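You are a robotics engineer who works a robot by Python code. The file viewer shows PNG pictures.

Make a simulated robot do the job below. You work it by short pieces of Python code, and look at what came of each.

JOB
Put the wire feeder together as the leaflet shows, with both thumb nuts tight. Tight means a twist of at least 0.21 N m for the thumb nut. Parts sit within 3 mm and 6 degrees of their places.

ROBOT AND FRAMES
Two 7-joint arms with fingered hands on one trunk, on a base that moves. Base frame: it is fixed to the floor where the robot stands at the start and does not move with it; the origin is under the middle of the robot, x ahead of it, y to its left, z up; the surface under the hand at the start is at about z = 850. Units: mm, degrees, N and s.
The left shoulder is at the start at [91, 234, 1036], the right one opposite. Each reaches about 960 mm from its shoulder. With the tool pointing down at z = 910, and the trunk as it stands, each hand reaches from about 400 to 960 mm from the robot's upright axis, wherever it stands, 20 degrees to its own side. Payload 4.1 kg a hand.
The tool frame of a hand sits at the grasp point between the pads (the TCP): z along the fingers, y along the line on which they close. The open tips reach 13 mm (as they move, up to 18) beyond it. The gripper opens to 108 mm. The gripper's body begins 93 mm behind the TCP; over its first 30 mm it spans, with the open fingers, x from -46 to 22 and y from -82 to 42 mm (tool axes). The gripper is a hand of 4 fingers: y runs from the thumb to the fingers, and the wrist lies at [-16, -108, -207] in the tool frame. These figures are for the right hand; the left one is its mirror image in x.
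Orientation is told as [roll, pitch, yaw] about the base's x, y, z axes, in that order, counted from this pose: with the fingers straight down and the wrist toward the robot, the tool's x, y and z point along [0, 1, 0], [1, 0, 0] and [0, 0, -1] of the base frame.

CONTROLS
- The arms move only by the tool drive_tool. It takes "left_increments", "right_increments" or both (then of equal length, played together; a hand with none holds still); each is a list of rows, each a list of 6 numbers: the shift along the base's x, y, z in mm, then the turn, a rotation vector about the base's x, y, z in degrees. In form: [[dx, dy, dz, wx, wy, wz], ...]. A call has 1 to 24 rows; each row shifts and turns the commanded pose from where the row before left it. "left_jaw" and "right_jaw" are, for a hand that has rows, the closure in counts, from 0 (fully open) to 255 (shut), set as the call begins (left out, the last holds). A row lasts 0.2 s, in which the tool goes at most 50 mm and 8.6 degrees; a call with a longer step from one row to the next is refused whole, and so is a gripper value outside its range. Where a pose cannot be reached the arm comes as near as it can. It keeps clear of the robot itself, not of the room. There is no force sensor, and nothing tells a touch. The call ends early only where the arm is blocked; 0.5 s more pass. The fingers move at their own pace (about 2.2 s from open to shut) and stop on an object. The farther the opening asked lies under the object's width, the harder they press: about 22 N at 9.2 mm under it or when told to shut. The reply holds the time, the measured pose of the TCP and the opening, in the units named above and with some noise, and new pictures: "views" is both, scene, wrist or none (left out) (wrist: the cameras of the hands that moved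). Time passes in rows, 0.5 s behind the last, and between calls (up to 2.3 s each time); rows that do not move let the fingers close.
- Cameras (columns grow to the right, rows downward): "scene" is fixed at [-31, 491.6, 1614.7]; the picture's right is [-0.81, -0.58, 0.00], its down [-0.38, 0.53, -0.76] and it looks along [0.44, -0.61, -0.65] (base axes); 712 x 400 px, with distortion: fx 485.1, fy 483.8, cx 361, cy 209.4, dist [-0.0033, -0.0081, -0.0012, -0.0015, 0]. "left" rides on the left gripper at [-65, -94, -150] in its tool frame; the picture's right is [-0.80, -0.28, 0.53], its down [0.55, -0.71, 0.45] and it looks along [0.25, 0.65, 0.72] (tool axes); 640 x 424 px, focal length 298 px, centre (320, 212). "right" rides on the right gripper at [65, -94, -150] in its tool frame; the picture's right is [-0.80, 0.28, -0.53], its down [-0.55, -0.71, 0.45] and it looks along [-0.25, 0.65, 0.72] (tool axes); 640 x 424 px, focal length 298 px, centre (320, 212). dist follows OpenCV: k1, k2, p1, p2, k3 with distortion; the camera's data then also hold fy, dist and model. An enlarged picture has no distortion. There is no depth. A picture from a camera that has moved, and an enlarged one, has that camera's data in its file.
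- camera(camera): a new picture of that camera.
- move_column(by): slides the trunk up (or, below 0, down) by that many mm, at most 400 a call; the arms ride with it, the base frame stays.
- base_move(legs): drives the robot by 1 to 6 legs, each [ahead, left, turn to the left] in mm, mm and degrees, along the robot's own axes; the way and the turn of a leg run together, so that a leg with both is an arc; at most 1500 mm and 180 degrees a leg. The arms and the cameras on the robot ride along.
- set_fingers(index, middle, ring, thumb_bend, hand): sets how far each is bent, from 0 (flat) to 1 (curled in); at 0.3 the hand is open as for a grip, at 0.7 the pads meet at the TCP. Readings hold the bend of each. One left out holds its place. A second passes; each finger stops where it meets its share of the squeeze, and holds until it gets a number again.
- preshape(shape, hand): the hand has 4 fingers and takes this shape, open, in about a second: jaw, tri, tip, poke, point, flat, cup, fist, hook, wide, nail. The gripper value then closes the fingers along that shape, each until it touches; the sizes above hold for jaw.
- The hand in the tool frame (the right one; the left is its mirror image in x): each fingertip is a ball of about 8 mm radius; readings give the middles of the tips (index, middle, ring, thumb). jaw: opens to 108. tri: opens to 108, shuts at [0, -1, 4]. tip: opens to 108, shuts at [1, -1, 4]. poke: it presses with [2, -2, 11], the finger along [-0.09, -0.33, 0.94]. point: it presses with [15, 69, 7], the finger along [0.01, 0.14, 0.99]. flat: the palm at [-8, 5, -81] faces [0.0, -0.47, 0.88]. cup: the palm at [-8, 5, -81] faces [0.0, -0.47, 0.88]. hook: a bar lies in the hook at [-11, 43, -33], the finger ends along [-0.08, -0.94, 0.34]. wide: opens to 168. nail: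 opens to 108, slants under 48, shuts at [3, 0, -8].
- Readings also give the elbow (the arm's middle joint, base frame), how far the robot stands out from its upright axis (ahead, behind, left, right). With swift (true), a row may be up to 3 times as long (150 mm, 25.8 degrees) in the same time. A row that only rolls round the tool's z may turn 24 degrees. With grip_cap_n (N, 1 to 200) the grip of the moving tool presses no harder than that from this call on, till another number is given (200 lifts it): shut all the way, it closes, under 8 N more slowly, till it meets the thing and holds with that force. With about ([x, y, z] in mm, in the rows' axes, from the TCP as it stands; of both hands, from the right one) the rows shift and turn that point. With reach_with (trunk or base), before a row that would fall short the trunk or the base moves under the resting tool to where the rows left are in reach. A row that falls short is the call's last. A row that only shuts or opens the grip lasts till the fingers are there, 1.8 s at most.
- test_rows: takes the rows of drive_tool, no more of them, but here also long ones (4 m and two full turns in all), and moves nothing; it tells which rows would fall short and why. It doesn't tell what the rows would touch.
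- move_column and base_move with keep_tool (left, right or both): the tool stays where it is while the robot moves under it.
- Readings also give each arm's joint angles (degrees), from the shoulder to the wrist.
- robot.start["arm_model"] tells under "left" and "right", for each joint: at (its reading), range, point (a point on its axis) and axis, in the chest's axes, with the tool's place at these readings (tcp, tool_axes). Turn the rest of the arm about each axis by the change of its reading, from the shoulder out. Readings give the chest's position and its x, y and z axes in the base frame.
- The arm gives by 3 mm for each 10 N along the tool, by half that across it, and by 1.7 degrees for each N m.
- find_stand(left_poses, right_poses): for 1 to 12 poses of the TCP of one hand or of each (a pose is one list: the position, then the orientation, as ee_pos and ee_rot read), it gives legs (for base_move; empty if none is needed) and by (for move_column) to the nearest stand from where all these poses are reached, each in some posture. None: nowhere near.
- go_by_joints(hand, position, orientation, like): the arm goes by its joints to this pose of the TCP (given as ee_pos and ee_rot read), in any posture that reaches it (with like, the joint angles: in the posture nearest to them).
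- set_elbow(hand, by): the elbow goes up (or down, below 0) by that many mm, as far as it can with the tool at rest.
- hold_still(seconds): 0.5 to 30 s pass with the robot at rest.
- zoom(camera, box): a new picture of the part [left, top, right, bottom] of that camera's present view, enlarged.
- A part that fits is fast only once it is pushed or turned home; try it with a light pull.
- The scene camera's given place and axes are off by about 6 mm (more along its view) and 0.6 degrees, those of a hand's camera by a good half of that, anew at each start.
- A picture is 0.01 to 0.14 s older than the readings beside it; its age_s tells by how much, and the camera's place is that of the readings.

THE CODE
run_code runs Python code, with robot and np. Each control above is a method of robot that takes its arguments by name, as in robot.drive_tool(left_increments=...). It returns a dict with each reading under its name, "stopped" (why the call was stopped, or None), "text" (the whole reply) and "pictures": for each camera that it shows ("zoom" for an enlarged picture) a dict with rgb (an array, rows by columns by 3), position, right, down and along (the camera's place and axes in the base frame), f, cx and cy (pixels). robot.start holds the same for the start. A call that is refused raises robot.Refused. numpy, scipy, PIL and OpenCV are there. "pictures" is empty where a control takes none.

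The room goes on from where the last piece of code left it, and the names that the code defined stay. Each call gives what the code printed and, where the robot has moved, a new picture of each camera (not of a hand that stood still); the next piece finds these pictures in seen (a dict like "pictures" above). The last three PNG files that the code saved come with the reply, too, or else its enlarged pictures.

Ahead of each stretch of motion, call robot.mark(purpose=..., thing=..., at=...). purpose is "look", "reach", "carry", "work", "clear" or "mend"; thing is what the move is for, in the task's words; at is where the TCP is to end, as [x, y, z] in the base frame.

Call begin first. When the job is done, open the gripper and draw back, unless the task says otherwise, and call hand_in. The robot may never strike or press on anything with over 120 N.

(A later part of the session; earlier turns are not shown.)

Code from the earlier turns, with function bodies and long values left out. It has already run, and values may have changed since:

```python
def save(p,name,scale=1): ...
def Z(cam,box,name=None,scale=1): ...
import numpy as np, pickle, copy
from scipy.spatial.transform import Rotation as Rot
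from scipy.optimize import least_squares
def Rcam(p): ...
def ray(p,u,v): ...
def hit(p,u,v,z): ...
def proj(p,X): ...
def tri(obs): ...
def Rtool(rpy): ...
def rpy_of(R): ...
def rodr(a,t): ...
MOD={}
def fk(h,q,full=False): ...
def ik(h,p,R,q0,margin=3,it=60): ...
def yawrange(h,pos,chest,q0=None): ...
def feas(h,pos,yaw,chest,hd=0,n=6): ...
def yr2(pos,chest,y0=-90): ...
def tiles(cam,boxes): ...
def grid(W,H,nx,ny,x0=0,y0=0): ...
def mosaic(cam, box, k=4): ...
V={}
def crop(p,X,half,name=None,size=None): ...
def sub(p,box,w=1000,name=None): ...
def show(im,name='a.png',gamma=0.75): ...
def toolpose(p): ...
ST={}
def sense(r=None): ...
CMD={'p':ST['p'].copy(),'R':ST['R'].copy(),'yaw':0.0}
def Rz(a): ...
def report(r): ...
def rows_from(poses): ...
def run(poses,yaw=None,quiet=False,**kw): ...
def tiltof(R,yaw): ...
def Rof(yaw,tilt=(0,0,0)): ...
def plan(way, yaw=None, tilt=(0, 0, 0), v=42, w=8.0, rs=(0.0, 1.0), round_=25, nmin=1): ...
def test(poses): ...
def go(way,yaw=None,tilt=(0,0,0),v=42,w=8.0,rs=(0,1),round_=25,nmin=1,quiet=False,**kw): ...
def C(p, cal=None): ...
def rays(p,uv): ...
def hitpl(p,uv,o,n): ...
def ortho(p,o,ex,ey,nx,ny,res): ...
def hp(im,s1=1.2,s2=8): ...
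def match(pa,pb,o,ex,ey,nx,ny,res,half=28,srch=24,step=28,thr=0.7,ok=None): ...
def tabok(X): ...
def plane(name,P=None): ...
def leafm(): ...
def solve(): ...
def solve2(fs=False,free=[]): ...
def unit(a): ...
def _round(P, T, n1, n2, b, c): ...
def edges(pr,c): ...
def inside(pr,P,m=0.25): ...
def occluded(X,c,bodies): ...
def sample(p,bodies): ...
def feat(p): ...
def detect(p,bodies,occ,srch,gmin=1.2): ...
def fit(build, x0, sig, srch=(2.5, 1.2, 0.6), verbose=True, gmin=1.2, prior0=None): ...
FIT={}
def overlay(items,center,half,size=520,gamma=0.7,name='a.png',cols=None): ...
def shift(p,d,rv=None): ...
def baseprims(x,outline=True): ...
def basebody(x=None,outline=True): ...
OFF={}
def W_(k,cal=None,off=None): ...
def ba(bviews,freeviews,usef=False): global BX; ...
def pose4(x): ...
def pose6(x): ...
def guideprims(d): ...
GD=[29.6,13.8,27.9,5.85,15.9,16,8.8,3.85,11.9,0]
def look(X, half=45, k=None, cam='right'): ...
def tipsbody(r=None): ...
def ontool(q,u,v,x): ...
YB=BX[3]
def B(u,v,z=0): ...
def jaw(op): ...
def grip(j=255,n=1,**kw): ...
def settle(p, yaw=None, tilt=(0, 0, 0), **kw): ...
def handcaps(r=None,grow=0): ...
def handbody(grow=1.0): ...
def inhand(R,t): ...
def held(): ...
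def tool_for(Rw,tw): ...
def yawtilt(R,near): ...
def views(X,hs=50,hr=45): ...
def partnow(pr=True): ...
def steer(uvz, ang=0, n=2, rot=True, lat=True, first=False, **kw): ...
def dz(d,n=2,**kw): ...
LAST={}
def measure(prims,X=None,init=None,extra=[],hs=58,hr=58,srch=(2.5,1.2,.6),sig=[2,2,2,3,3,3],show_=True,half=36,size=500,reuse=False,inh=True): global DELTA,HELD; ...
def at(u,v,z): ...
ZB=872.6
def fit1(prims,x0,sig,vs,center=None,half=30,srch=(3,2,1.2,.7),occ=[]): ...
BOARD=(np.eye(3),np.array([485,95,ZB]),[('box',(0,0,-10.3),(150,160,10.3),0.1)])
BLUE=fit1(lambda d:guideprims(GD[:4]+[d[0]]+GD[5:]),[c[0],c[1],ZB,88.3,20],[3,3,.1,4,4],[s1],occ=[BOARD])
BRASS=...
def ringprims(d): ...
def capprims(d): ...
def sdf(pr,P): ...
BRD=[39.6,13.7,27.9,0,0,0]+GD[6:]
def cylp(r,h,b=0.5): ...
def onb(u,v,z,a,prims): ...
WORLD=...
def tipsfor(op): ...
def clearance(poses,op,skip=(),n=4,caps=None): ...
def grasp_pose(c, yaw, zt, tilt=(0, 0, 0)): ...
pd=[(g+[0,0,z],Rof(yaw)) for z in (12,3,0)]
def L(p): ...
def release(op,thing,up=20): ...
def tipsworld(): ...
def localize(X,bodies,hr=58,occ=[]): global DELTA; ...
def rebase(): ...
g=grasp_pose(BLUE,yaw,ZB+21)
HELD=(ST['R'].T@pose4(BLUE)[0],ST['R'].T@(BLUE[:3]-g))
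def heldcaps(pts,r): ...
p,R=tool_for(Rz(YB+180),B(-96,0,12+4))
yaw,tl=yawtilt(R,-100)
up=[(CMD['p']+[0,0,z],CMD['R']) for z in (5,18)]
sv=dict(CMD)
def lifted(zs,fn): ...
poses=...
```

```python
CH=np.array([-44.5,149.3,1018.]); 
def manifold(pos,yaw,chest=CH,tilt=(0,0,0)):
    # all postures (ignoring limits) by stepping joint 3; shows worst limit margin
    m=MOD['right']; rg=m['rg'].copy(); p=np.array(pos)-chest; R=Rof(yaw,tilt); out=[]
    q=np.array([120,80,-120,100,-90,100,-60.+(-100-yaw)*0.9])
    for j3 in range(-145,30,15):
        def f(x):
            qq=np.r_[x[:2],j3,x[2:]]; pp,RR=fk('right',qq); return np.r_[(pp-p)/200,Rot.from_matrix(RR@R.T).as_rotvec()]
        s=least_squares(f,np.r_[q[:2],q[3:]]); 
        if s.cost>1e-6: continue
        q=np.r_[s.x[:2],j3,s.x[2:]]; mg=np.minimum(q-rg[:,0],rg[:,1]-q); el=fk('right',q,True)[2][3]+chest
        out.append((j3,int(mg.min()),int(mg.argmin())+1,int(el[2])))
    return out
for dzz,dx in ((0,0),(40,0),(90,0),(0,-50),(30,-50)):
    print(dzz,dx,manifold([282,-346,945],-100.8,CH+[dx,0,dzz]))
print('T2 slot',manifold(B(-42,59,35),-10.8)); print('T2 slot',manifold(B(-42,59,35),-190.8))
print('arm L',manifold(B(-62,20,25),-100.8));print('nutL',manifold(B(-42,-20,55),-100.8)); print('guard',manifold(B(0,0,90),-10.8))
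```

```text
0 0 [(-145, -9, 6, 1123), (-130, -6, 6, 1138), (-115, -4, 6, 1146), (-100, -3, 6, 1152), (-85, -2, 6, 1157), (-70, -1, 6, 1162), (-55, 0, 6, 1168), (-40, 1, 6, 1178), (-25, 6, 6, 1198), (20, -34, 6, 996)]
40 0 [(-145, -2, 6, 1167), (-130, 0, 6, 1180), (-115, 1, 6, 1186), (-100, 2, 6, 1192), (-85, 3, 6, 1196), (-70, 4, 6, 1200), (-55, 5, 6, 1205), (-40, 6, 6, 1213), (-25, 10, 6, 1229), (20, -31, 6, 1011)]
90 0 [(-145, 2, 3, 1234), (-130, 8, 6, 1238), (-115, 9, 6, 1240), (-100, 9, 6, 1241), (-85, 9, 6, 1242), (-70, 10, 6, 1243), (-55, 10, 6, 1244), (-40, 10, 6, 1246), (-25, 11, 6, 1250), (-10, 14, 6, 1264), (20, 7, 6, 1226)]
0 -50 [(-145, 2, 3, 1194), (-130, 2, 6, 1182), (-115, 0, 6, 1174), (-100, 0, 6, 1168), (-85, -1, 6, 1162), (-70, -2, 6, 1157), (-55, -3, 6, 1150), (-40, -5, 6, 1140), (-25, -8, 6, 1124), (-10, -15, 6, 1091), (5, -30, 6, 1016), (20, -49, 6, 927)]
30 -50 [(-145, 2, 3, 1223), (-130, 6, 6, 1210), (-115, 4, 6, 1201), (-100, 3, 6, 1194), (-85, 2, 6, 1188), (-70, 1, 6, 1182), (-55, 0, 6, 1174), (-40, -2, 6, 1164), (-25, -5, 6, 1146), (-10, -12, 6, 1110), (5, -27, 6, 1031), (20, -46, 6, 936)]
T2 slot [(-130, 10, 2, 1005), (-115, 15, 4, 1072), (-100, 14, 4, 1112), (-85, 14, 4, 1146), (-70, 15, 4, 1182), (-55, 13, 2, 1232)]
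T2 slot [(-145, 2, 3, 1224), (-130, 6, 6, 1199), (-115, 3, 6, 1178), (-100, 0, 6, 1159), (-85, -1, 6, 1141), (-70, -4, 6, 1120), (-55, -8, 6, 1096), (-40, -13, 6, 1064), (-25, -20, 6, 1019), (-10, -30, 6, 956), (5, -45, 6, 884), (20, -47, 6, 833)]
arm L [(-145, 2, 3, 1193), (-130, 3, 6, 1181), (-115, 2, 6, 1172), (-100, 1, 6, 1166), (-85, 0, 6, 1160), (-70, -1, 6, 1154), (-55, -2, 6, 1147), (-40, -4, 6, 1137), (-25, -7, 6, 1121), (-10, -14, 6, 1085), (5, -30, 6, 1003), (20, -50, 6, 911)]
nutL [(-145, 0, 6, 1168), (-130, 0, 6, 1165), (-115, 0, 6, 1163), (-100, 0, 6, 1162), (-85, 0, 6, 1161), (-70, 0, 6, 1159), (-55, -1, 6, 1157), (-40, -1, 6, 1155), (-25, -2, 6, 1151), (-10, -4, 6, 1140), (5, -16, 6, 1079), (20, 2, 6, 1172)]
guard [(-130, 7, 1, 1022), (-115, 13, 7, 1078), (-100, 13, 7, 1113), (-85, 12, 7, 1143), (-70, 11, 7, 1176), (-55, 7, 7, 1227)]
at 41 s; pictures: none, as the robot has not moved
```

```python
def best(pos,yaw,ch):
    m=[x for x in manifold(pos,yaw,ch) if -135<=x[0]<=-40]
    return max(m,key=lambda x:x[1])[:3] if m else None
need={'blueUp':([282,-346,985],-100.8),'arm2':([541,205,888],-181.6),'arm2up':([535,195,940],-181.6),'arm1':([600,203,888],-1.6),'T1':(B(42,59,35),-10.8),'T1b':(B(42,59,35),-190.8),'nutL':(B(-42,-20,60),-130),'hexR':(B(42,-20,40),-10.8),'sp2':([365,-30,890],-10),'pr1':([368,32,900],-90),'dr2':([373,229,900],-30)}
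for d in ([0,0,50],[0,0,80],[-30,30,80],[-40,40,80]):
    print(d,{k:best(p_,y_,CH+d) for k,(p_,y_) in need.items()})
```

```text
[0, 0, 50] {'blueUp': (-40, 3, 6), 'arm2': (-130, 17, 3), 'arm2up': (-130, 15, 6), 'arm1': (-100, 47, 3), 'T1': (-40, 26, 4), 'T1b': (-130, 11, 6), 'nutL': (-130, 2, 6), 'hexR': (-115, 13, 7), 'sp2': (-130, 0, 4), 'pr1': (-115, 28, 4), 'dr2': (-100, 33, 6)}
[0, 0, 80] {'blueUp': (-40, 6, 6), 'arm2': (-130, 17, 3), 'arm2up': (-130, 17, 3), 'arm1': (-100, 47, 3), 'T1': (-55, 25, 4), 'T1b': (-130, 14, 6), 'nutL': (-130, 7, 6), 'hexR': (-115, 15, 7), 'sp2': (-130, -1, 4), 'pr1': (-115, 28, 4), 'dr2': (-100, 32, 6)}
[-30, 30, 80] {'blueUp': (-40, 7, 6), 'arm2': (-130, 13, 6), 'arm2up': (-130, 12, 6), 'arm1': (-100, 47, 3), 'T1': (-115, 28, 7), 'T1b': (-130, 11, 6), 'nutL': (-130, 9, 6), 'hexR': (-130, 8, 7), 'sp2': (-130, 2, 4), 'pr1': (-115, 26, 6), 'dr2': (-115, 32, 3)}
[-40, 40, 80] {'blueUp': (-55, 7, 6), 'arm2': (-130, 11, 6), 'arm2up': (-130, 10, 6), 'arm1': (-100, 47, 3), 'T1': (-115, 26, 7), 'T1b': (-130, 10, 6), 'nutL': (-130, 10, 6), 'hexR': (-130, 6, 7), 'sp2': (-130, 4, 4), 'pr1': (-115, 26, 6), 'dr2': (-115, 32, 3)}
at 41 s; pictures: none, as the robot has not moved
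```

```python
robot.mark(purpose='carry',thing='blue guide',at=L(p))
r=run([(CMD['p']+[0,0,z],CMD['R']) for z in (5,16)])
r=robot.move_column(by=80); r=robot.base_move(legs=[[-40,40,0]]); sense(r); report(r); print(r['chest position'],r['robot x, y, heading'])
CH=np.array(r['chest position'])
CMD['p']=(ST['p']+np.array(r['right_ee_pos']))/2; CMD['R']=ST['R'].copy(); CMD['yaw']=yawtilt(ST['R'],-181)[0]
p,R=tool_for(Rz(YB+180),B(-96,0,12+5)); yaw,tl=yawtilt(R,-100)
poses,_=plan([[400,-50,990],[p[0],p[1],985],p],yaw,tl,round_=40,rs=(0.0,0.85),v=48)
print(len(poses),test(poses)); print(clearance(poses,12,skip=['blue'])); print(clearance(poses,12,skip=['blue'],caps=heldcaps([((-9,0,-8),(9,0,-8)),((-15,0,4),(30,0,12))],5)))
```

```text
t 41.9 stop None | tcp [429.46 218.21 915.03] rpy [ -0.    -0.26 178.41] | cmd-diff [ 1.03 -1.1   1.73] [ 0.01  0.26 -0.  ] | open 7.2 tips [1.0, 10.1, 4.9] [0.2, -13.7, 3.0] q [ 120.   25. -117.   77.  -15.   86.   48.]
t 44.9 stop None | tcp [391.72 255.56 994.17] rpy [  0.02  -0.11 178.34] | cmd-diff [-36.71  36.25  80.87] [-0.01  0.11 -0.07] | open 7.1 tips [1.0, 10.1, 4.9] [0.2, -13.7, 3.0] q [ 120.   25. -118.   78.  -14.   86.   48.]
[-81.5, 190.0, 1095.9] [-90.0, 186.3, -0.3]
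15 every row is in reach
right fingertips at the last pose, as now bent (base frame): [[280.0, -356.0, 938.0], [272.0, -342.0, 1006.0], [255.0, -337.0, 1013.0], [283.0, -332.0, 939.0]]
[('base15', 16.9, 'th tip', 14), ('base16', 25.1, 'th tip', 14), ('plate', 30.1, 'ix tip', 14), ('base13', 42.2, 'ix tip', 14)]
[('plate', 4.0, 'ix tip', 14), ('base15', 10.3, 'ix mid', 14), ('base16', 13.4, 'ix tip', 14), ('base13', 32.0, 'ix mid', 14)]
at 45 s; pictures: scene, right, left
```

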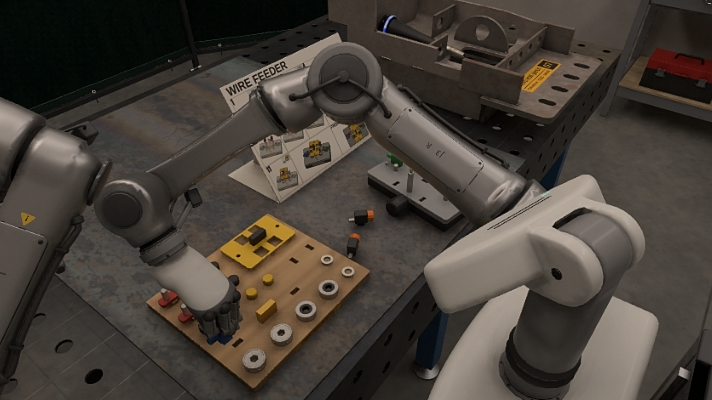

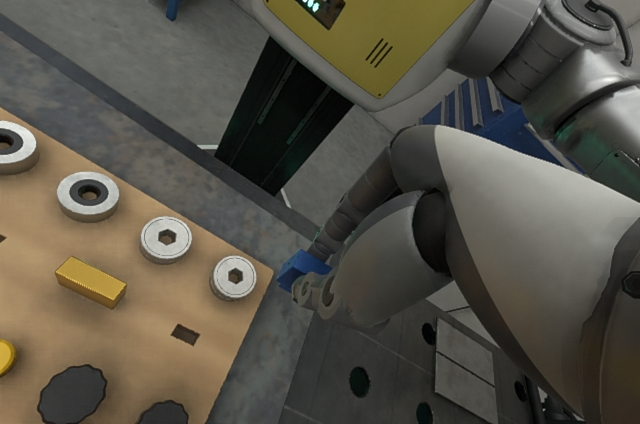

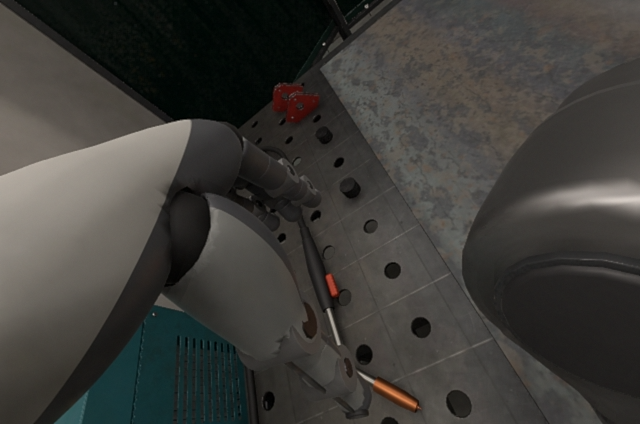

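```python
V['r3']=mosaic('right',[0,110,290,424],4); V['r3']['_']={}
robot.mark(purpose='carry',thing='blue guide',at=L(p))
r=run(poses,yaw)
u,e=measure(guideprims(GD),B(-96,0,18),srch=(4,2.5,1.2,.6))
```

```text
t 49.2 stop None | tcp [ 282.16 -345.56  944.1 ] rpy [  -0.04   -0.03 -100.63] | cmd-diff [-0.05  0.76  2.29] [0.21 0.11 0.1 ] | open 6.8 tips [0.6, 9.4, 4.5] [0.2, -13.7, 3.0] q [ 128.  110. -130.  123. -107.  104.  -52.]
MEAS uvz [-97.39   2.79  18.05] rot [  -2.36   -2.37 -178.85] sd [0.06 0.12 0.12 0.34 0.21 0.39] | delta [ 0.14 -0.48 -1.16] [ 0.06 -0.03 -0.03] true-cmd [0.09 0.28 1.14] inhand [-0.91 -2.91 24.78] n [134, 70]
at 49 s; pictures: scene, right, a.png
```

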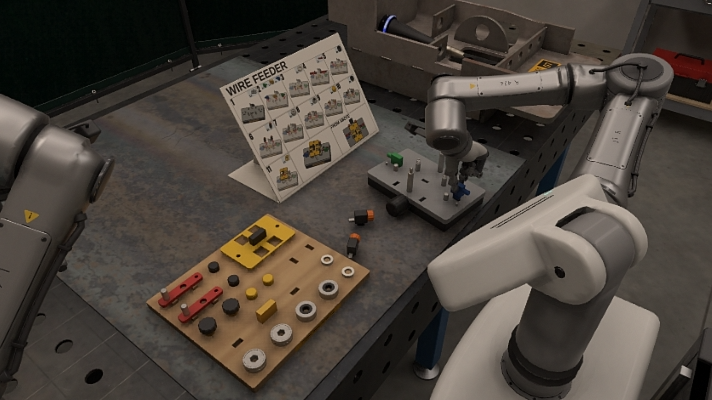

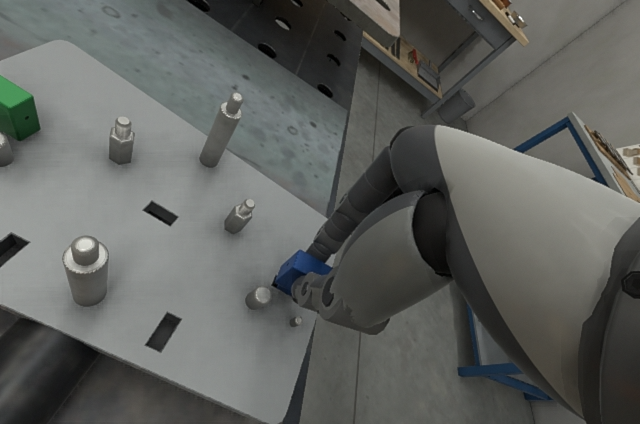

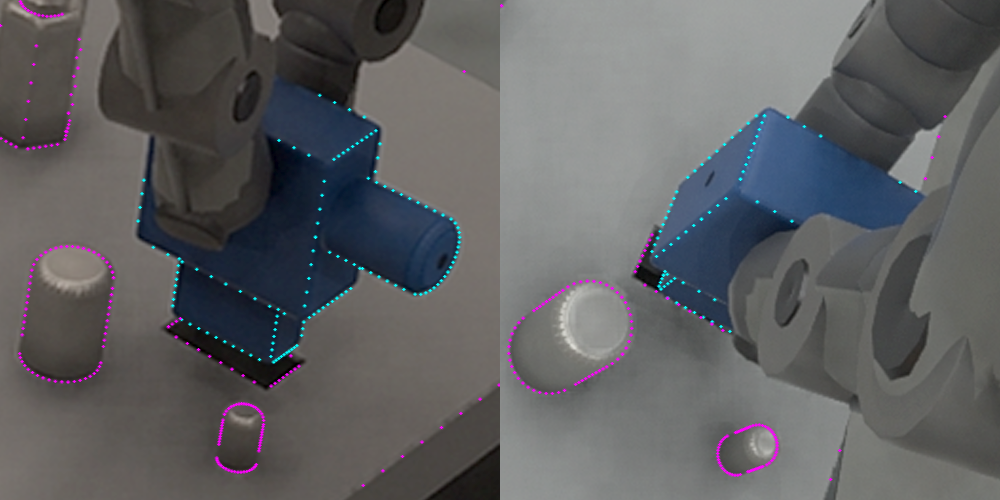

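```python
steer((-96,0,13.3),180,n=2,first=True,quiet=True)
u,e=measure(guideprims(GD),B(-96,0,14),srch=(1.5,1,.6),show_=False)
```

```text
part uvz [-96.07  -0.11  11.87] rot [ -0.06   0.09 179.79]
MEAS uvz [-97.08  -0.74  13.09] rot [   0.01   -0.07 -179.99] sd [0.07 0.12 0.14 0.32 0.22 0.38] | delta [-0.65 -0.7  -0.03] [ 0.02  0.05 -0.02] true-cmd [-0.83 -0.05  0.82] inhand [-1.17 -2.64 24.68] n [128, 69]
at 50 s; pictures: scene, right, 201_zoom.png, 202_zoom.png
```

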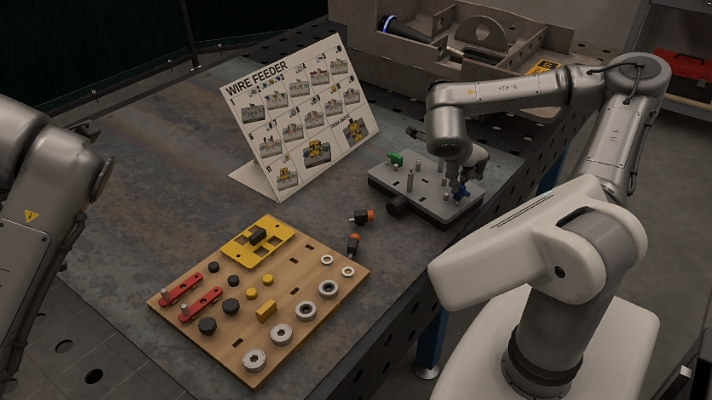

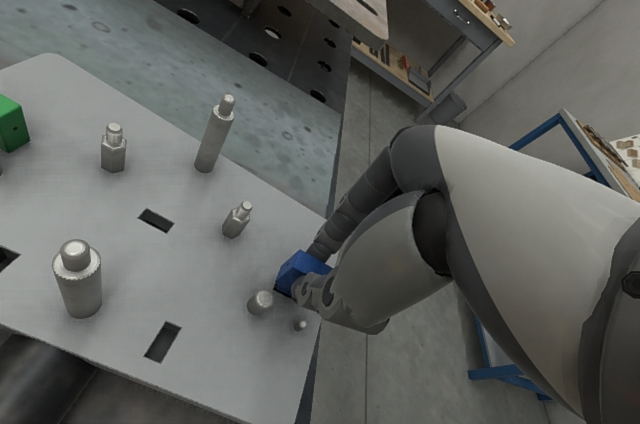

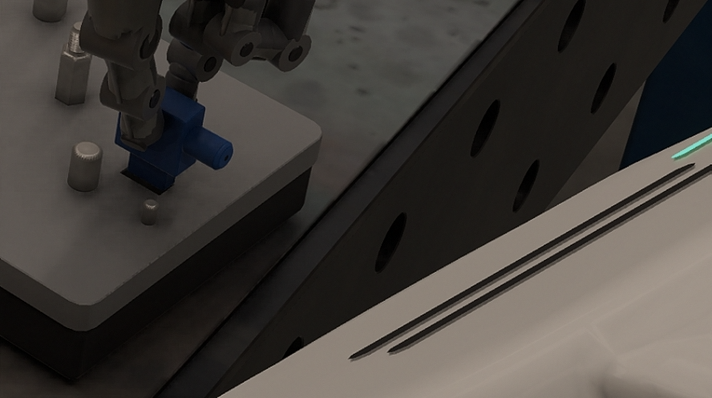

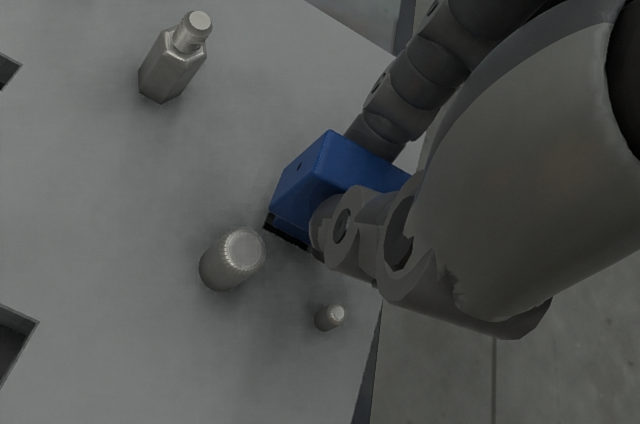

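```python
def blank(): show(np.zeros((2,2,3)),'a.png')
steer((-96,0,10),180,n=3,first=True,rot=False,quiet=True)
u,e=measure(guideprims(GD),B(-96,0,14),srch=(1.5,1,.6),size=400)
```

```text
part uvz [-97.08   0.84   9.26] rot [ -0.05  -0.13 179.9 ]
MEAS uvz [-96.17  -0.32   9.57] rot [   0.11   -0.02 -179.98] sd [0.09 0.17 0.15 0.53 0.26 0.4 ] | delta [-0.12 -1.71  0.08] [-0.07  0.02  0.  ] true-cmd [-1.19 -0.06  0.2 ] inhand [-0.97 -2.37 24.51] n [106, 59]
at 51 s; pictures: scene, right, a.png
```

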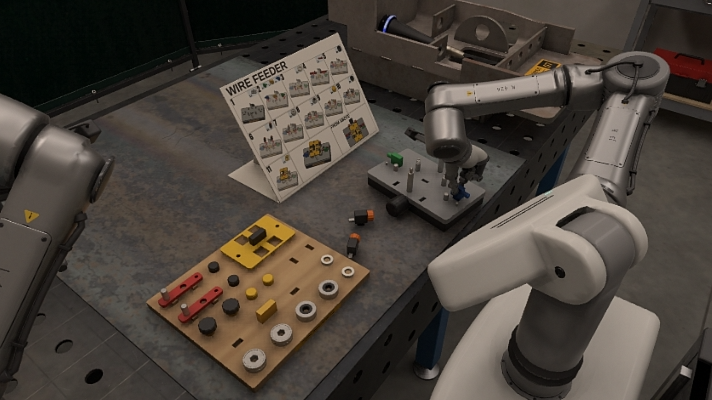

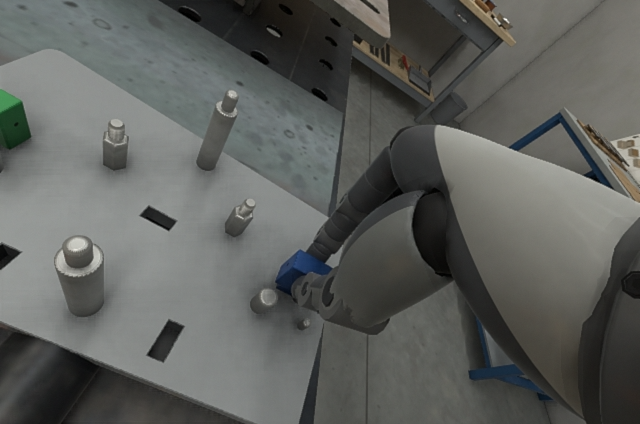

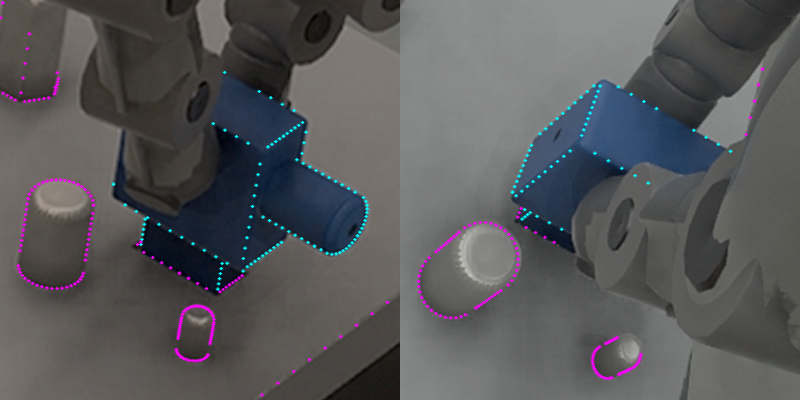

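```python
def press(uvz,ang,over=3.5,n=3,back=True):
    R,t=held(); t=t+DELTA; dp=B(*uvz)-t; c=CMD['p']; poses=[(c+dp*[1,1,i/n],CMD['R']) for i in range(1,n+1)]
    poses+=[(c+dp-[0,0,over],CMD['R'])]*2
    if back: poses+=[(c+dp-[0,0,0.3],CMD['R'])]
    return run(poses,quiet=True)
robot.mark(purpose='work',thing='blue guide',at=L(ST['p']-[0,0,9.5]))
press((-96,0,0),180)
u,e=measure(guideprims(GD),B(-96,0,14),init=(-96,0,0,180),srch=(1.5,1,.6),size=400)
assert u[2]<1
WORLD['blue']=onb(-96,0,0,180,guideprims(GD)); rebase()
release(22,'blue guide',20)
yaw=BRASS[3]-180; g=grasp_pose(BRASS,yaw,ZB+21)
poses,_=plan([CMD['p']+[0,0,30],[330,-150,985],[g[0],g[1],975],g+[0,0,22]],yaw,rs=(0.05,0.85),round_=45,v=48); poses+=[(g+[0,0,z],Rof(yaw)) for z in (10,2,0)]
print(test(poses),clearance(poses,52))
```

```text
MEAS uvz [-95.79  -0.67   0.28] rot [  0.9    0.14 179.94] sd [0.11 0.2  0.15 0.58 0.32 0.4 ] | delta [-0.6   0.2   0.76] [-0.02 -0.05 -0.06] true-cmd [-1.28 -0.94  0.56] inhand [-0.84 -2.61 24.29] n [95, 54]
t 54.8 stop None | tcp [ 280.95 -349.36  944.67] rpy [   2.43   -2.25 -102.06] | cmd-diff [-1.38 -1.09 -0.1 ] [ 0.3   0.02 -0.18] | open 25.3 tips [-0.1, 19.5, 3.6] [-1.0, -20.5, 2.4] q [ 126.  110. -128.  124. -109.  106.  -49.]
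every row is in reach
right fingertips at the last pose, as now bent (base frame): [[425.0, 125.0, 893.0], [417.0, 150.0, 951.0], [399.0, 154.0, 957.0], [425.0, 165.0, 894.0]] [('brass', 5.3, 'th tip', 15), ('board', 13.0, 'ix tip', 16), ('dr1', 26.2, 'th tip', 16), ('pr2', 29.8, 'ix tip', 16)]
at 55 s; pictures: scene, right, a.png
```

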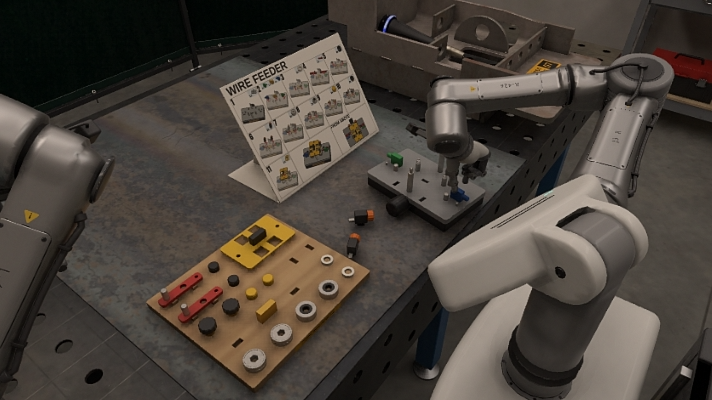

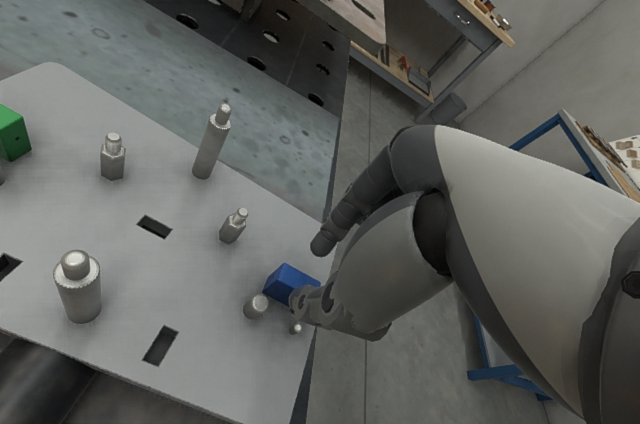

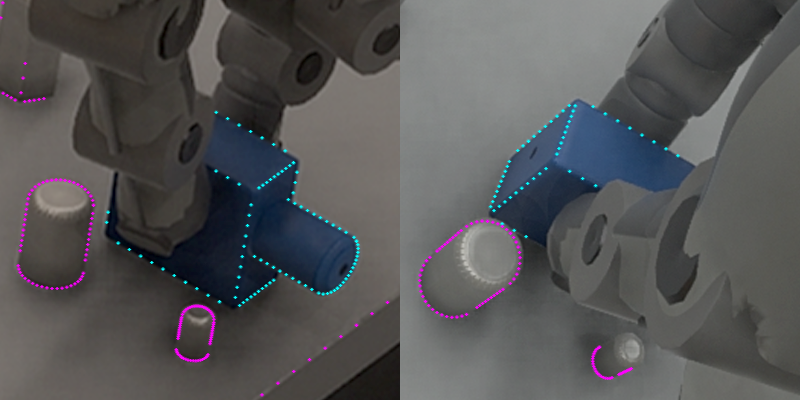

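```python
def grasp_pose(c,yaw,zt,tilt=(0,0,0),pc=(0.3,-0.6,3.7)):
    R=Rof(yaw,tilt); return np.array([c[0],c[1],zt])-R@np.array(pc)
g=grasp_pose(BRASS,yaw,ZB+21,pc=(-0.7,-0.6,3.7))
poses,_=plan([CMD['p']+[0,0,30],[330,-150,985],[g[0],g[1],975],g+[0,0,22]],yaw,rs=(0.05,0.85),round_=45,v=48); poses+=[(g+[0,0,z],Rof(yaw)) for z in (10,2,0)]
robot.mark(purpose='reach',thing='brass guide',at=L(g))
r=run(poses,yaw,right_jaw=jaw(52))
d=localize(BRASS[:3]+[0,0,15],[WORLD['brass'],WORLD['y2'],WORLD['y1']],hr=75); print(BRASS,ST['p']+DELTA-g)
overlay(LAST['loc'],BRASS[:3]+[0,0,15],60,size=450)
```

```text
t 59.1 stop None | tcp [427.29 143.29 897.6 ] rpy [  0.08  -0.05 -91.67] | cmd-diff [ 0.02 -0.01  0.3 ] [-0.06 -0.07 -0.01] | open 52.7 tips [0.7, 34.6, 5.1] [-3.1, -36.2, 2.4] q [ 112.   27. -108.   91.  -72.   97.  -13.]
delta [0.2  0.11 0.39 0.05 0.01 0.01] true-cmd [0.22 0.1  0.69] n 191 tips [[427.19 108.79 892.92]
 [425.45 179.67 895.55]]
[426.58 143.92 872.6   88.35  39.57  13.57  27.2 ] [0.22 0.1  0.69]
at 59 s; pictures: scene, right, a.png
```

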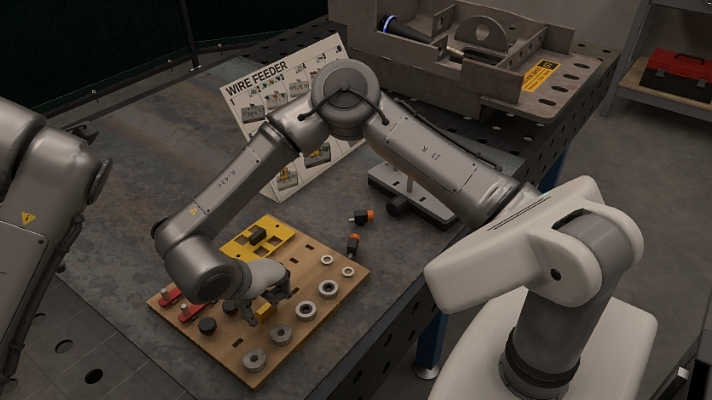

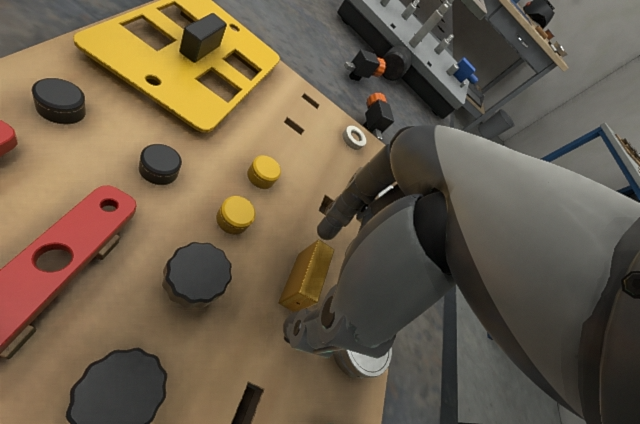

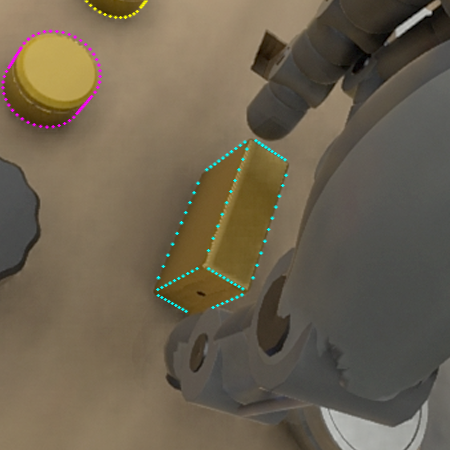

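```python
V['r4']=mosaic('right',[0,0,400,424],4); V['r4']['_']={}; OFF['r4']=d.copy()
rebase(); r=grip()
HELD=(CMD['R'].T@pose4(BRASS)[0],CMD['R'].T@(BRASS[:3]-CMD['p']))
p,R=tool_for(Rz(YB+180),B(0,0,12+5)); yaw,tl=yawtilt(R,-10)
poses=lifted((5,18),lambda:plan([CMD['p']*[1,1,0]+[0,0,990],[400,-230,1025],[p[0],p[1],1025],p],yaw,tl,round_=35,rs=(0.05,0.7),v=48))
print(yaw,len(poses),test(poses)); print(clearance(poses[2:]+[(p-[0,0,20],R)],40,skip=['brass'])); print(clearance(poses[2:],12,skip=['brass'],caps=heldcaps([((-9,0,-8),(9,0,-8)),((-15,0,4),(15,0,4))],6)))
blank()
```

```text
t 60.8 stop None | tcp [427.23 143.57 897.33] rpy [  0.06  -0.06 -91.67] | cmd-diff [-0.26  0.17 -0.66] [-0.06 -0.06 -0.02] | open 31.2 tips [-0.9, 24.0, 4.4] [-1.5, -26.5, 3.0] q [ 112.   27. -108.   91.  -72.   97.  -13.]
-10.763030863987968 18 every row is in reach
right fingertips at the last pose, as now bent (base frame): [[401.0, -368.0, 938.0], [372.0, -371.0, 1000.0], [365.0, -388.0, 1007.0], [352.0, -360.0, 939.0]]
[('base14', 5.1, 'th mid', 16), ('base13', 6.5, 'th tip', 16), ('base5', 7.1, 'ix mid', 16), ('base6', 8.6, 'ix mid', 16)]
[('plate', 3.0, 'ix tip', 15), ('base4', 19.7, 'ix tip', 12), ('base5', 20.8, 'ix mid', 15), ('base13', 20.8, 'ix mid', 15)]
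at 61 s; pictures: scene, right
```

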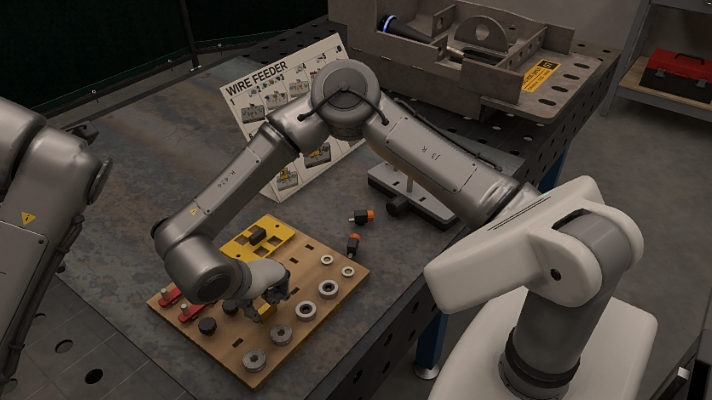

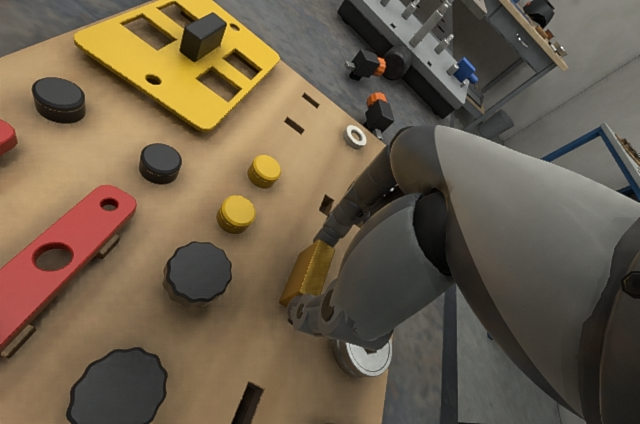

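```python
robot.mark(purpose='carry',thing='brass guide',at=L(p))
r=run(poses,yaw)
def others(*names): return [WORLD[n] for n in names]
u,e=measure(guideprims(BRD),B(0,0,18),srch=(4,2.5,1.2,.6),hs=65,hr=70,half=42)
```

```text
t 65.7 stop None | tcp [ 379.52 -363.56  938.82] rpy [  0.21  -0.03 -10.74] | cmd-diff [ 1.79 -0.42 -3.68] [ 0.2  -0.07  0.02] | open 0.0 tips [1.8, 3.5, 4.6] [1.3, -6.2, 2.6] q [ 115.  122. -122.  109.  -93.   47. -160.]
MEAS uvz [ 5.37  0.84 11.51] rot [  1.11   1.83 178.58] sd [0.26 0.38 0.69 1.44 1.4  1.3 ] | delta [0.01 0.41 0.45] [-0.02  0.11  0.05] true-cmd [ 1.8  -0.01 -3.22] inhand [-0.51  3.09 27.65] n [23, 25]
at 66 s; pictures: scene, right, a.png
```

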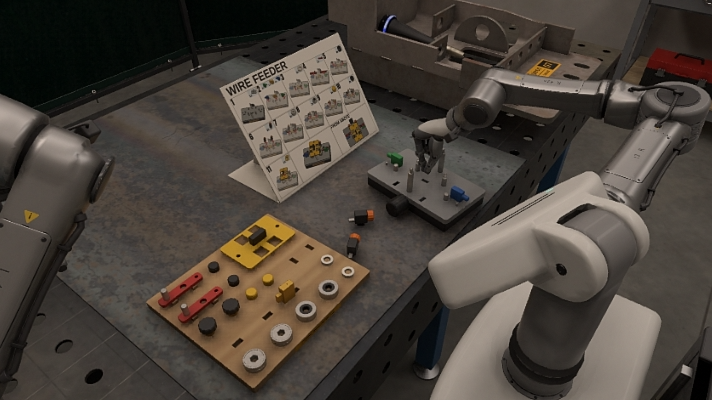

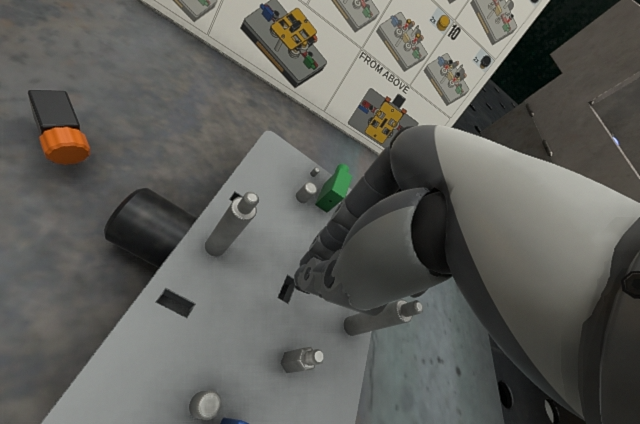

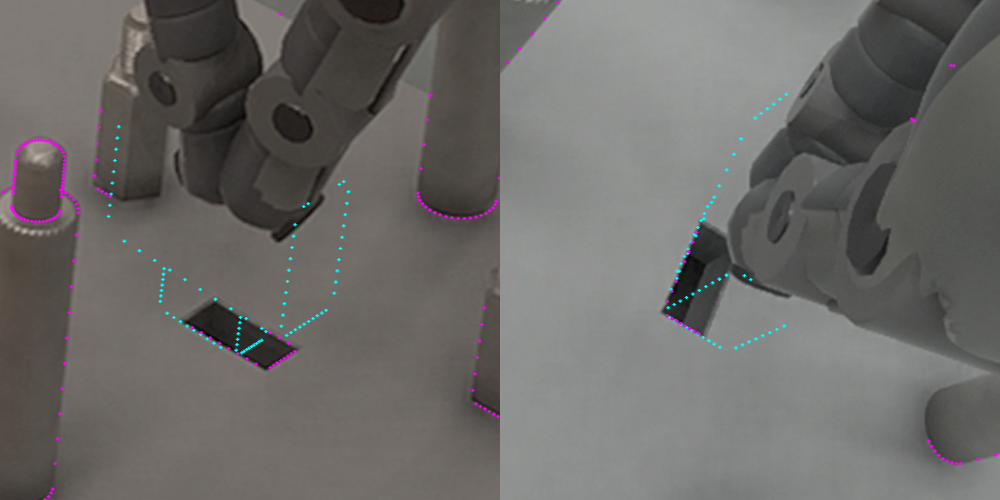

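```python
ps=look([425,80,885],110,cam='scene')
overlay([(ps,[WORLD[n] for n in ('y1','y2','pr1','pr2','dr1','nut1')],[])],[425,85,885],105,size=1000)
```

```text
at 66 s; pictures: a.png
```

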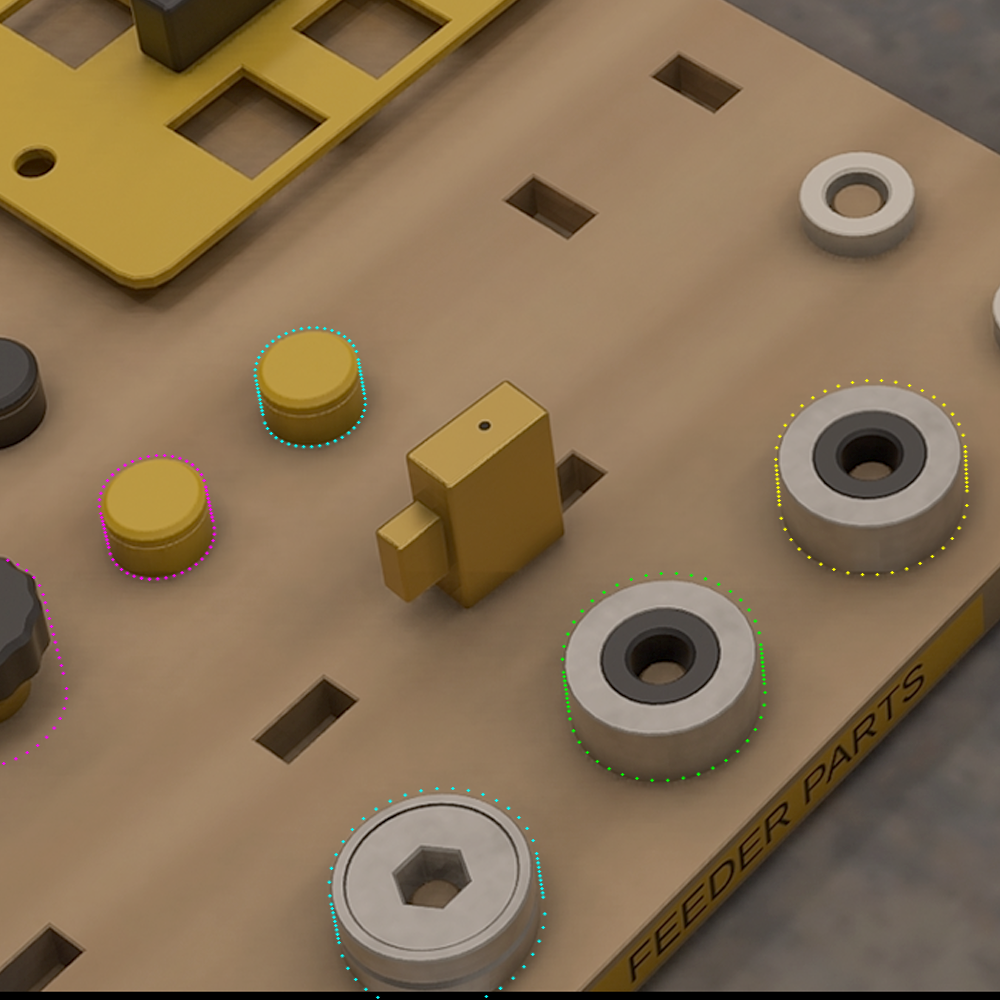

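```python
q=crop(ps,[425,85,885],105,size=1000); zt=ZB+40
cs=[hit(q,u,v,zt) for u,v in [(506,380),(549,413),(450,487),(406,453)]]; print(cs)
a0=np.degrees(np.arctan2(*((cs[2]+cs[3]-cs[0]-cs[1])[[1,0]])))
def brasspose(x): # x,y of shoulder centre, z, heading of the tenon
    t=np.array([np.cos(np.radians(x[3])),np.sin(np.radians(x[3])),0]); ex=np.array([0,0,1.]); ez=-t; return np.c_[ex,np.cross(ez,ex),ez],np.array(x[:3])
c=(cs[2]+cs[3])/2
x=fit(lambda x:[(ps,[(*brasspose(x),guideprims(BRD))],[BOARD])],[c[0],c[1],ZB+20,a0],[2,2,.1,4],srch=(2,1,.6)); BR2=x
WORLD['brass']=(*brasspose(x),guideprims(BRD)); overlay([(ps,[WORLD['brass']],[BOARD])],x[:3],40,size=350)
def handcaps2(op):
    return handcaps(tipsfor(op))+[('caps',np.array([65.,-94,-150]),np.array([55.,-94,-170]),25),('caps',np.array([-16.,-108,-207]),np.array([-10.,-60,-140]),45)]
Rb,tb=brasspose(BR2)
for lean in (35,45,55):
    Rp=Rof(BR2[3]-90,(0,0,0)); ax=Rp[:,1]; Rp=Rot.from_rotvec(ax*lean,degrees=True).as_matrix()@Rp
    pc=tb+Rb@np.array([0,0,17]); gp=pc-Rp@np.array([0.5,-1,3.7]); H=(Rp.T@Rb,Rp.T@(tb-gp))
    out=[]
    for a in (0,180):
        Rw=Rz(YB+a)@H[0].T; out.append((B(0,0,0)-Rw@H[1],Rw))
    pw,Rw=max(out,key=lambda o:o[1][0,0]); 
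    print(lean,'up',-Rp[:,2],-Rw[:,2],rpy_of(Rp),rpy_of(Rw)); print('  pick',clearance([(gp,Rp)],0,caps=handcaps2(26),skip=['brass'])); print('  place',clearance([(pw,Rw)],0,caps=handcaps2(22),skip=['brass']))
    for nm,(pp,RR) in (('pick',(gp,Rp)),('place',(pw,Rw))):
        qq,ok=ik('right',pp-CH,RR,[112,60,-110,90,-80,90,-60]); print('  ',nm,ok,np.round(qq))
```

```text
[array([427.93,  75.99, 912.6 ]), array([414.75,  77.55, 912.6 ]), array([418.11, 103.95, 912.6 ]), array([431.45, 102.52, 912.6 ])]
x [425.   103.68 892.6   83.53] 
 sd [0.11 0.08 0.1  0.38] 
 res [(153, 0.11)]
35 up [-0.06 -0.57  0.82] [ 0.8  -0.15  0.57] [35.    0.   -6.47] [ -55.     -0.   -100.76]
  pick [('pr2', 6.6, 'th tip', 0), ('board', 10.9, 'th tip', 0), ('y1', 12.5, 'ix mid', 0), ('pr1', 25.1, 'th mid', 0)]
  place [('base11', 8.1, 'ix mid', 0), ('plate', 9.2, 'ix tip', 0), ('base6', 9.5, 'mid mid', 0), ('base5', 15.9, 'ix prox', 0)]
   pick True [  97.   72. -101.  134. -141.   44.  -49.]
   place True [ 101.   65. -140.   63.  -77.  111. -102.]
45 up [-0.08 -0.7   0.71] [ 0.69 -0.13  0.71] [45.    0.   -6.47] [ -45.      0.   -100.76]
  pick [('pr2', 6.4, 'th tip', 0), ('board', 10.6, 'th tip', 0), ('y1', 12.1, 'ix mid', 0), ('pr1', 20.5, 'th mid', 0)]
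  place [('base11', 6.1, 'ix prox', 0), ('plate', 9.1, 'ix tip', 0), ('base3', 15.4, 'th mid', 0), ('base6', 16.2, 'ix prox', 0)]
   pick True [  89.   76.  -97.  136. -152.   37.  -41.]
   place True [ 101.   72. -128.   71.  -84.  111.  -92.]
55 up [-0.09 -0.81  0.57] [ 0.56 -0.11  0.82] [55.   -0.   -6.47] [ -35.      0.   -100.76]
  pick [('pr2', 6.1, 'th tip', 0), ('board', 10.3, 'th tip', 0), ('y1', 11.6, 'ix mid', 0), ('pr1', 14.5, 'th base', 0)]
  place [('base11', 2.8, 'ix prox', 0), ('plate', 9.1, 'ix tip', 0), ('base3', 12.4, 'th base', 0), ('base12', 13.0, 'ix prox', 0)]
   pick True [  73.   79.  -84.  136. -161.   32.  -36.]
   place True [ 104.   78. -127.   78.  -87.  106.  -83.]
at 66 s; pictures: a.png
```

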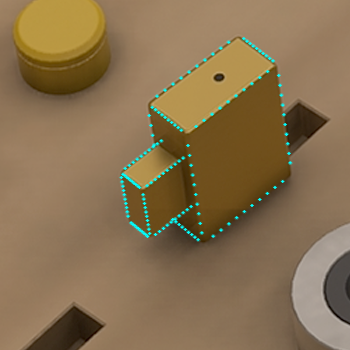

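```python
rebase()
lean=47; yawp=BR2[3]-90; Rp=Rof(yawp,(lean,0,0)); print(-Rp[:,2])
pc=tb+Rb@np.array([0,0,16]); gp=pc-Rp@np.array([0.5,-1,3.7]); H=(Rp.T@Rb,Rp.T@(tb-gp))
out=[]
for a in (0,180):
    Rw=Rz(YB+a)@H[0].T; out.append((B(0,0,0)-Rw@H[1],Rw,a))
pw,Rw,angB=max(out,key=lambda o:o[1][0,0]); print(angB,tiltof(Rw,YB-90))
up=-Rp[:,2]
seq=[(CMD['p']+[0,0,70],CMD['R']),(np.array([410,-150,1010.]),Rof(yawp,(20,0,0))),(gp+up*50,Rp),(gp,Rp),(gp+[0,0,50],Rp),(np.array([420,-100,1000.]),Rof(-50,(10,0,0))),(np.array([400,-260,1020.]),Rof(-90,(-20,0,0))),(pw+[0,0,85],Rof(YB-90,(-33,0,0))),(pw+[0,0,50],Rof(YB-90,(lean-90,0,0))),(pw+[0,0,17],Rw),(pw,Rw)]
print(robot.test_rows(right_increments=rows_from(seq))['text'])
for zz in (0,17,50,90): print(zz,[x for x in manifold(pw+[0,0,zz],YB-90,CH,(lean-90,0,0))][:6])
blank()
```

```text
[-0.08 -0.73  0.68]
0 [-43.  -0.   0.]
every row is in reach
right fingertips at the last pose, as now bent (base frame): [[375.0, -367.0, 917.0], [413.0, -368.0, 974.0], [406.0, -366.0, 992.0], [377.0, -358.0, 919.0]]
0 [(-145, 2, 3, 1267), (-130, 6, 6, 1242), (-115, 0, 6, 1217), (-100, -6, 6, 1191), (-85, -11, 6, 1165), (-70, -17, 6, 1138)]
17 [(-145, 2, 3, 1275), (-130, 4, 6, 1250), (-115, -1, 6, 1225), (-100, -7, 6, 1199), (-85, -13, 6, 1173), (-70, -18, 6, 1146)]
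50 [(-145, 2, 3, 1290), (-130, 1, 6, 1264), (-115, -5, 6, 1239), (-100, -10, 6, 1213), (-85, -16, 6, 1188), (-70, -21, 6, 1161)]
90 [(-145, 2, 3, 1306), (-130, -2, 6, 1280), (-115, -8, 6, 1255), (-100, -14, 6, 1230), (-85, -19, 6, 1205), (-70, -25, 6, 1179)]
at 66 s; pictures: scene
```

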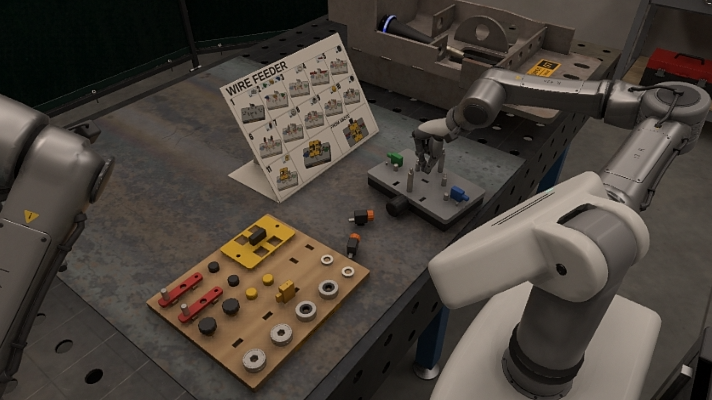

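```python
pre=gp+up*30
poses,_=plan([CMD['p']+[0,0,75],[410,-180,1010],gp+up*90,pre],yawp,(lean,0,0),rs=(0.25,0.9),round_=35,v=48)
print(test(poses)); print(clearance(poses+[(gp,Rp)],0,caps=handcaps2(28),n=5))
robot.mark(purpose='mend',thing='brass guide',at=L(gp))
r=run(poses,yawp,right_jaw=jaw(26))
d=localize(pc,[WORLD['brass'],WORLD['y2'],WORLD['y1']],hr=75); rebase()
overlay(LAST['loc'],pc,60,size=450)
```

```text
every row is in reach
right fingertips at the last pose, as now bent (base frame): [[423.0, 67.0, 916.0], [411.0, 12.0, 954.0], [408.0, -6.0, 946.0], [414.0, 67.0, 916.0]]
[('pr2', 5.2, 'th tip', 12), ('brass', 5.6, 'th tip', 12), ('board', 10.3, 'th tip', 12), ('y1', 11.1, 'ix mid', 12), ('pr1', 19.5, 'th mid', 12)]
t 69.3 stop None | tcp [420.73  62.07 916.49] rpy [47.14  0.08 -6.4 ] | cmd-diff [-0.64 -0.76  1.27] [0.14 0.06 0.08] | open 27.3 tips [-0.1, 20.4, 3.8] [-1.3, -22.0, 3.3] q [  88.   82.  -93.  136. -147.   32.  -46.]
delta [ 0.21  0.07  1.24  0.03 -0.04  0.06] true-cmd [-0.43 -0.69  2.51] n 188 tips [[441.51  62.58 915.04]
 [399.25  66.12 914.56]]
at 69 s; pictures: scene, right, a.png
```

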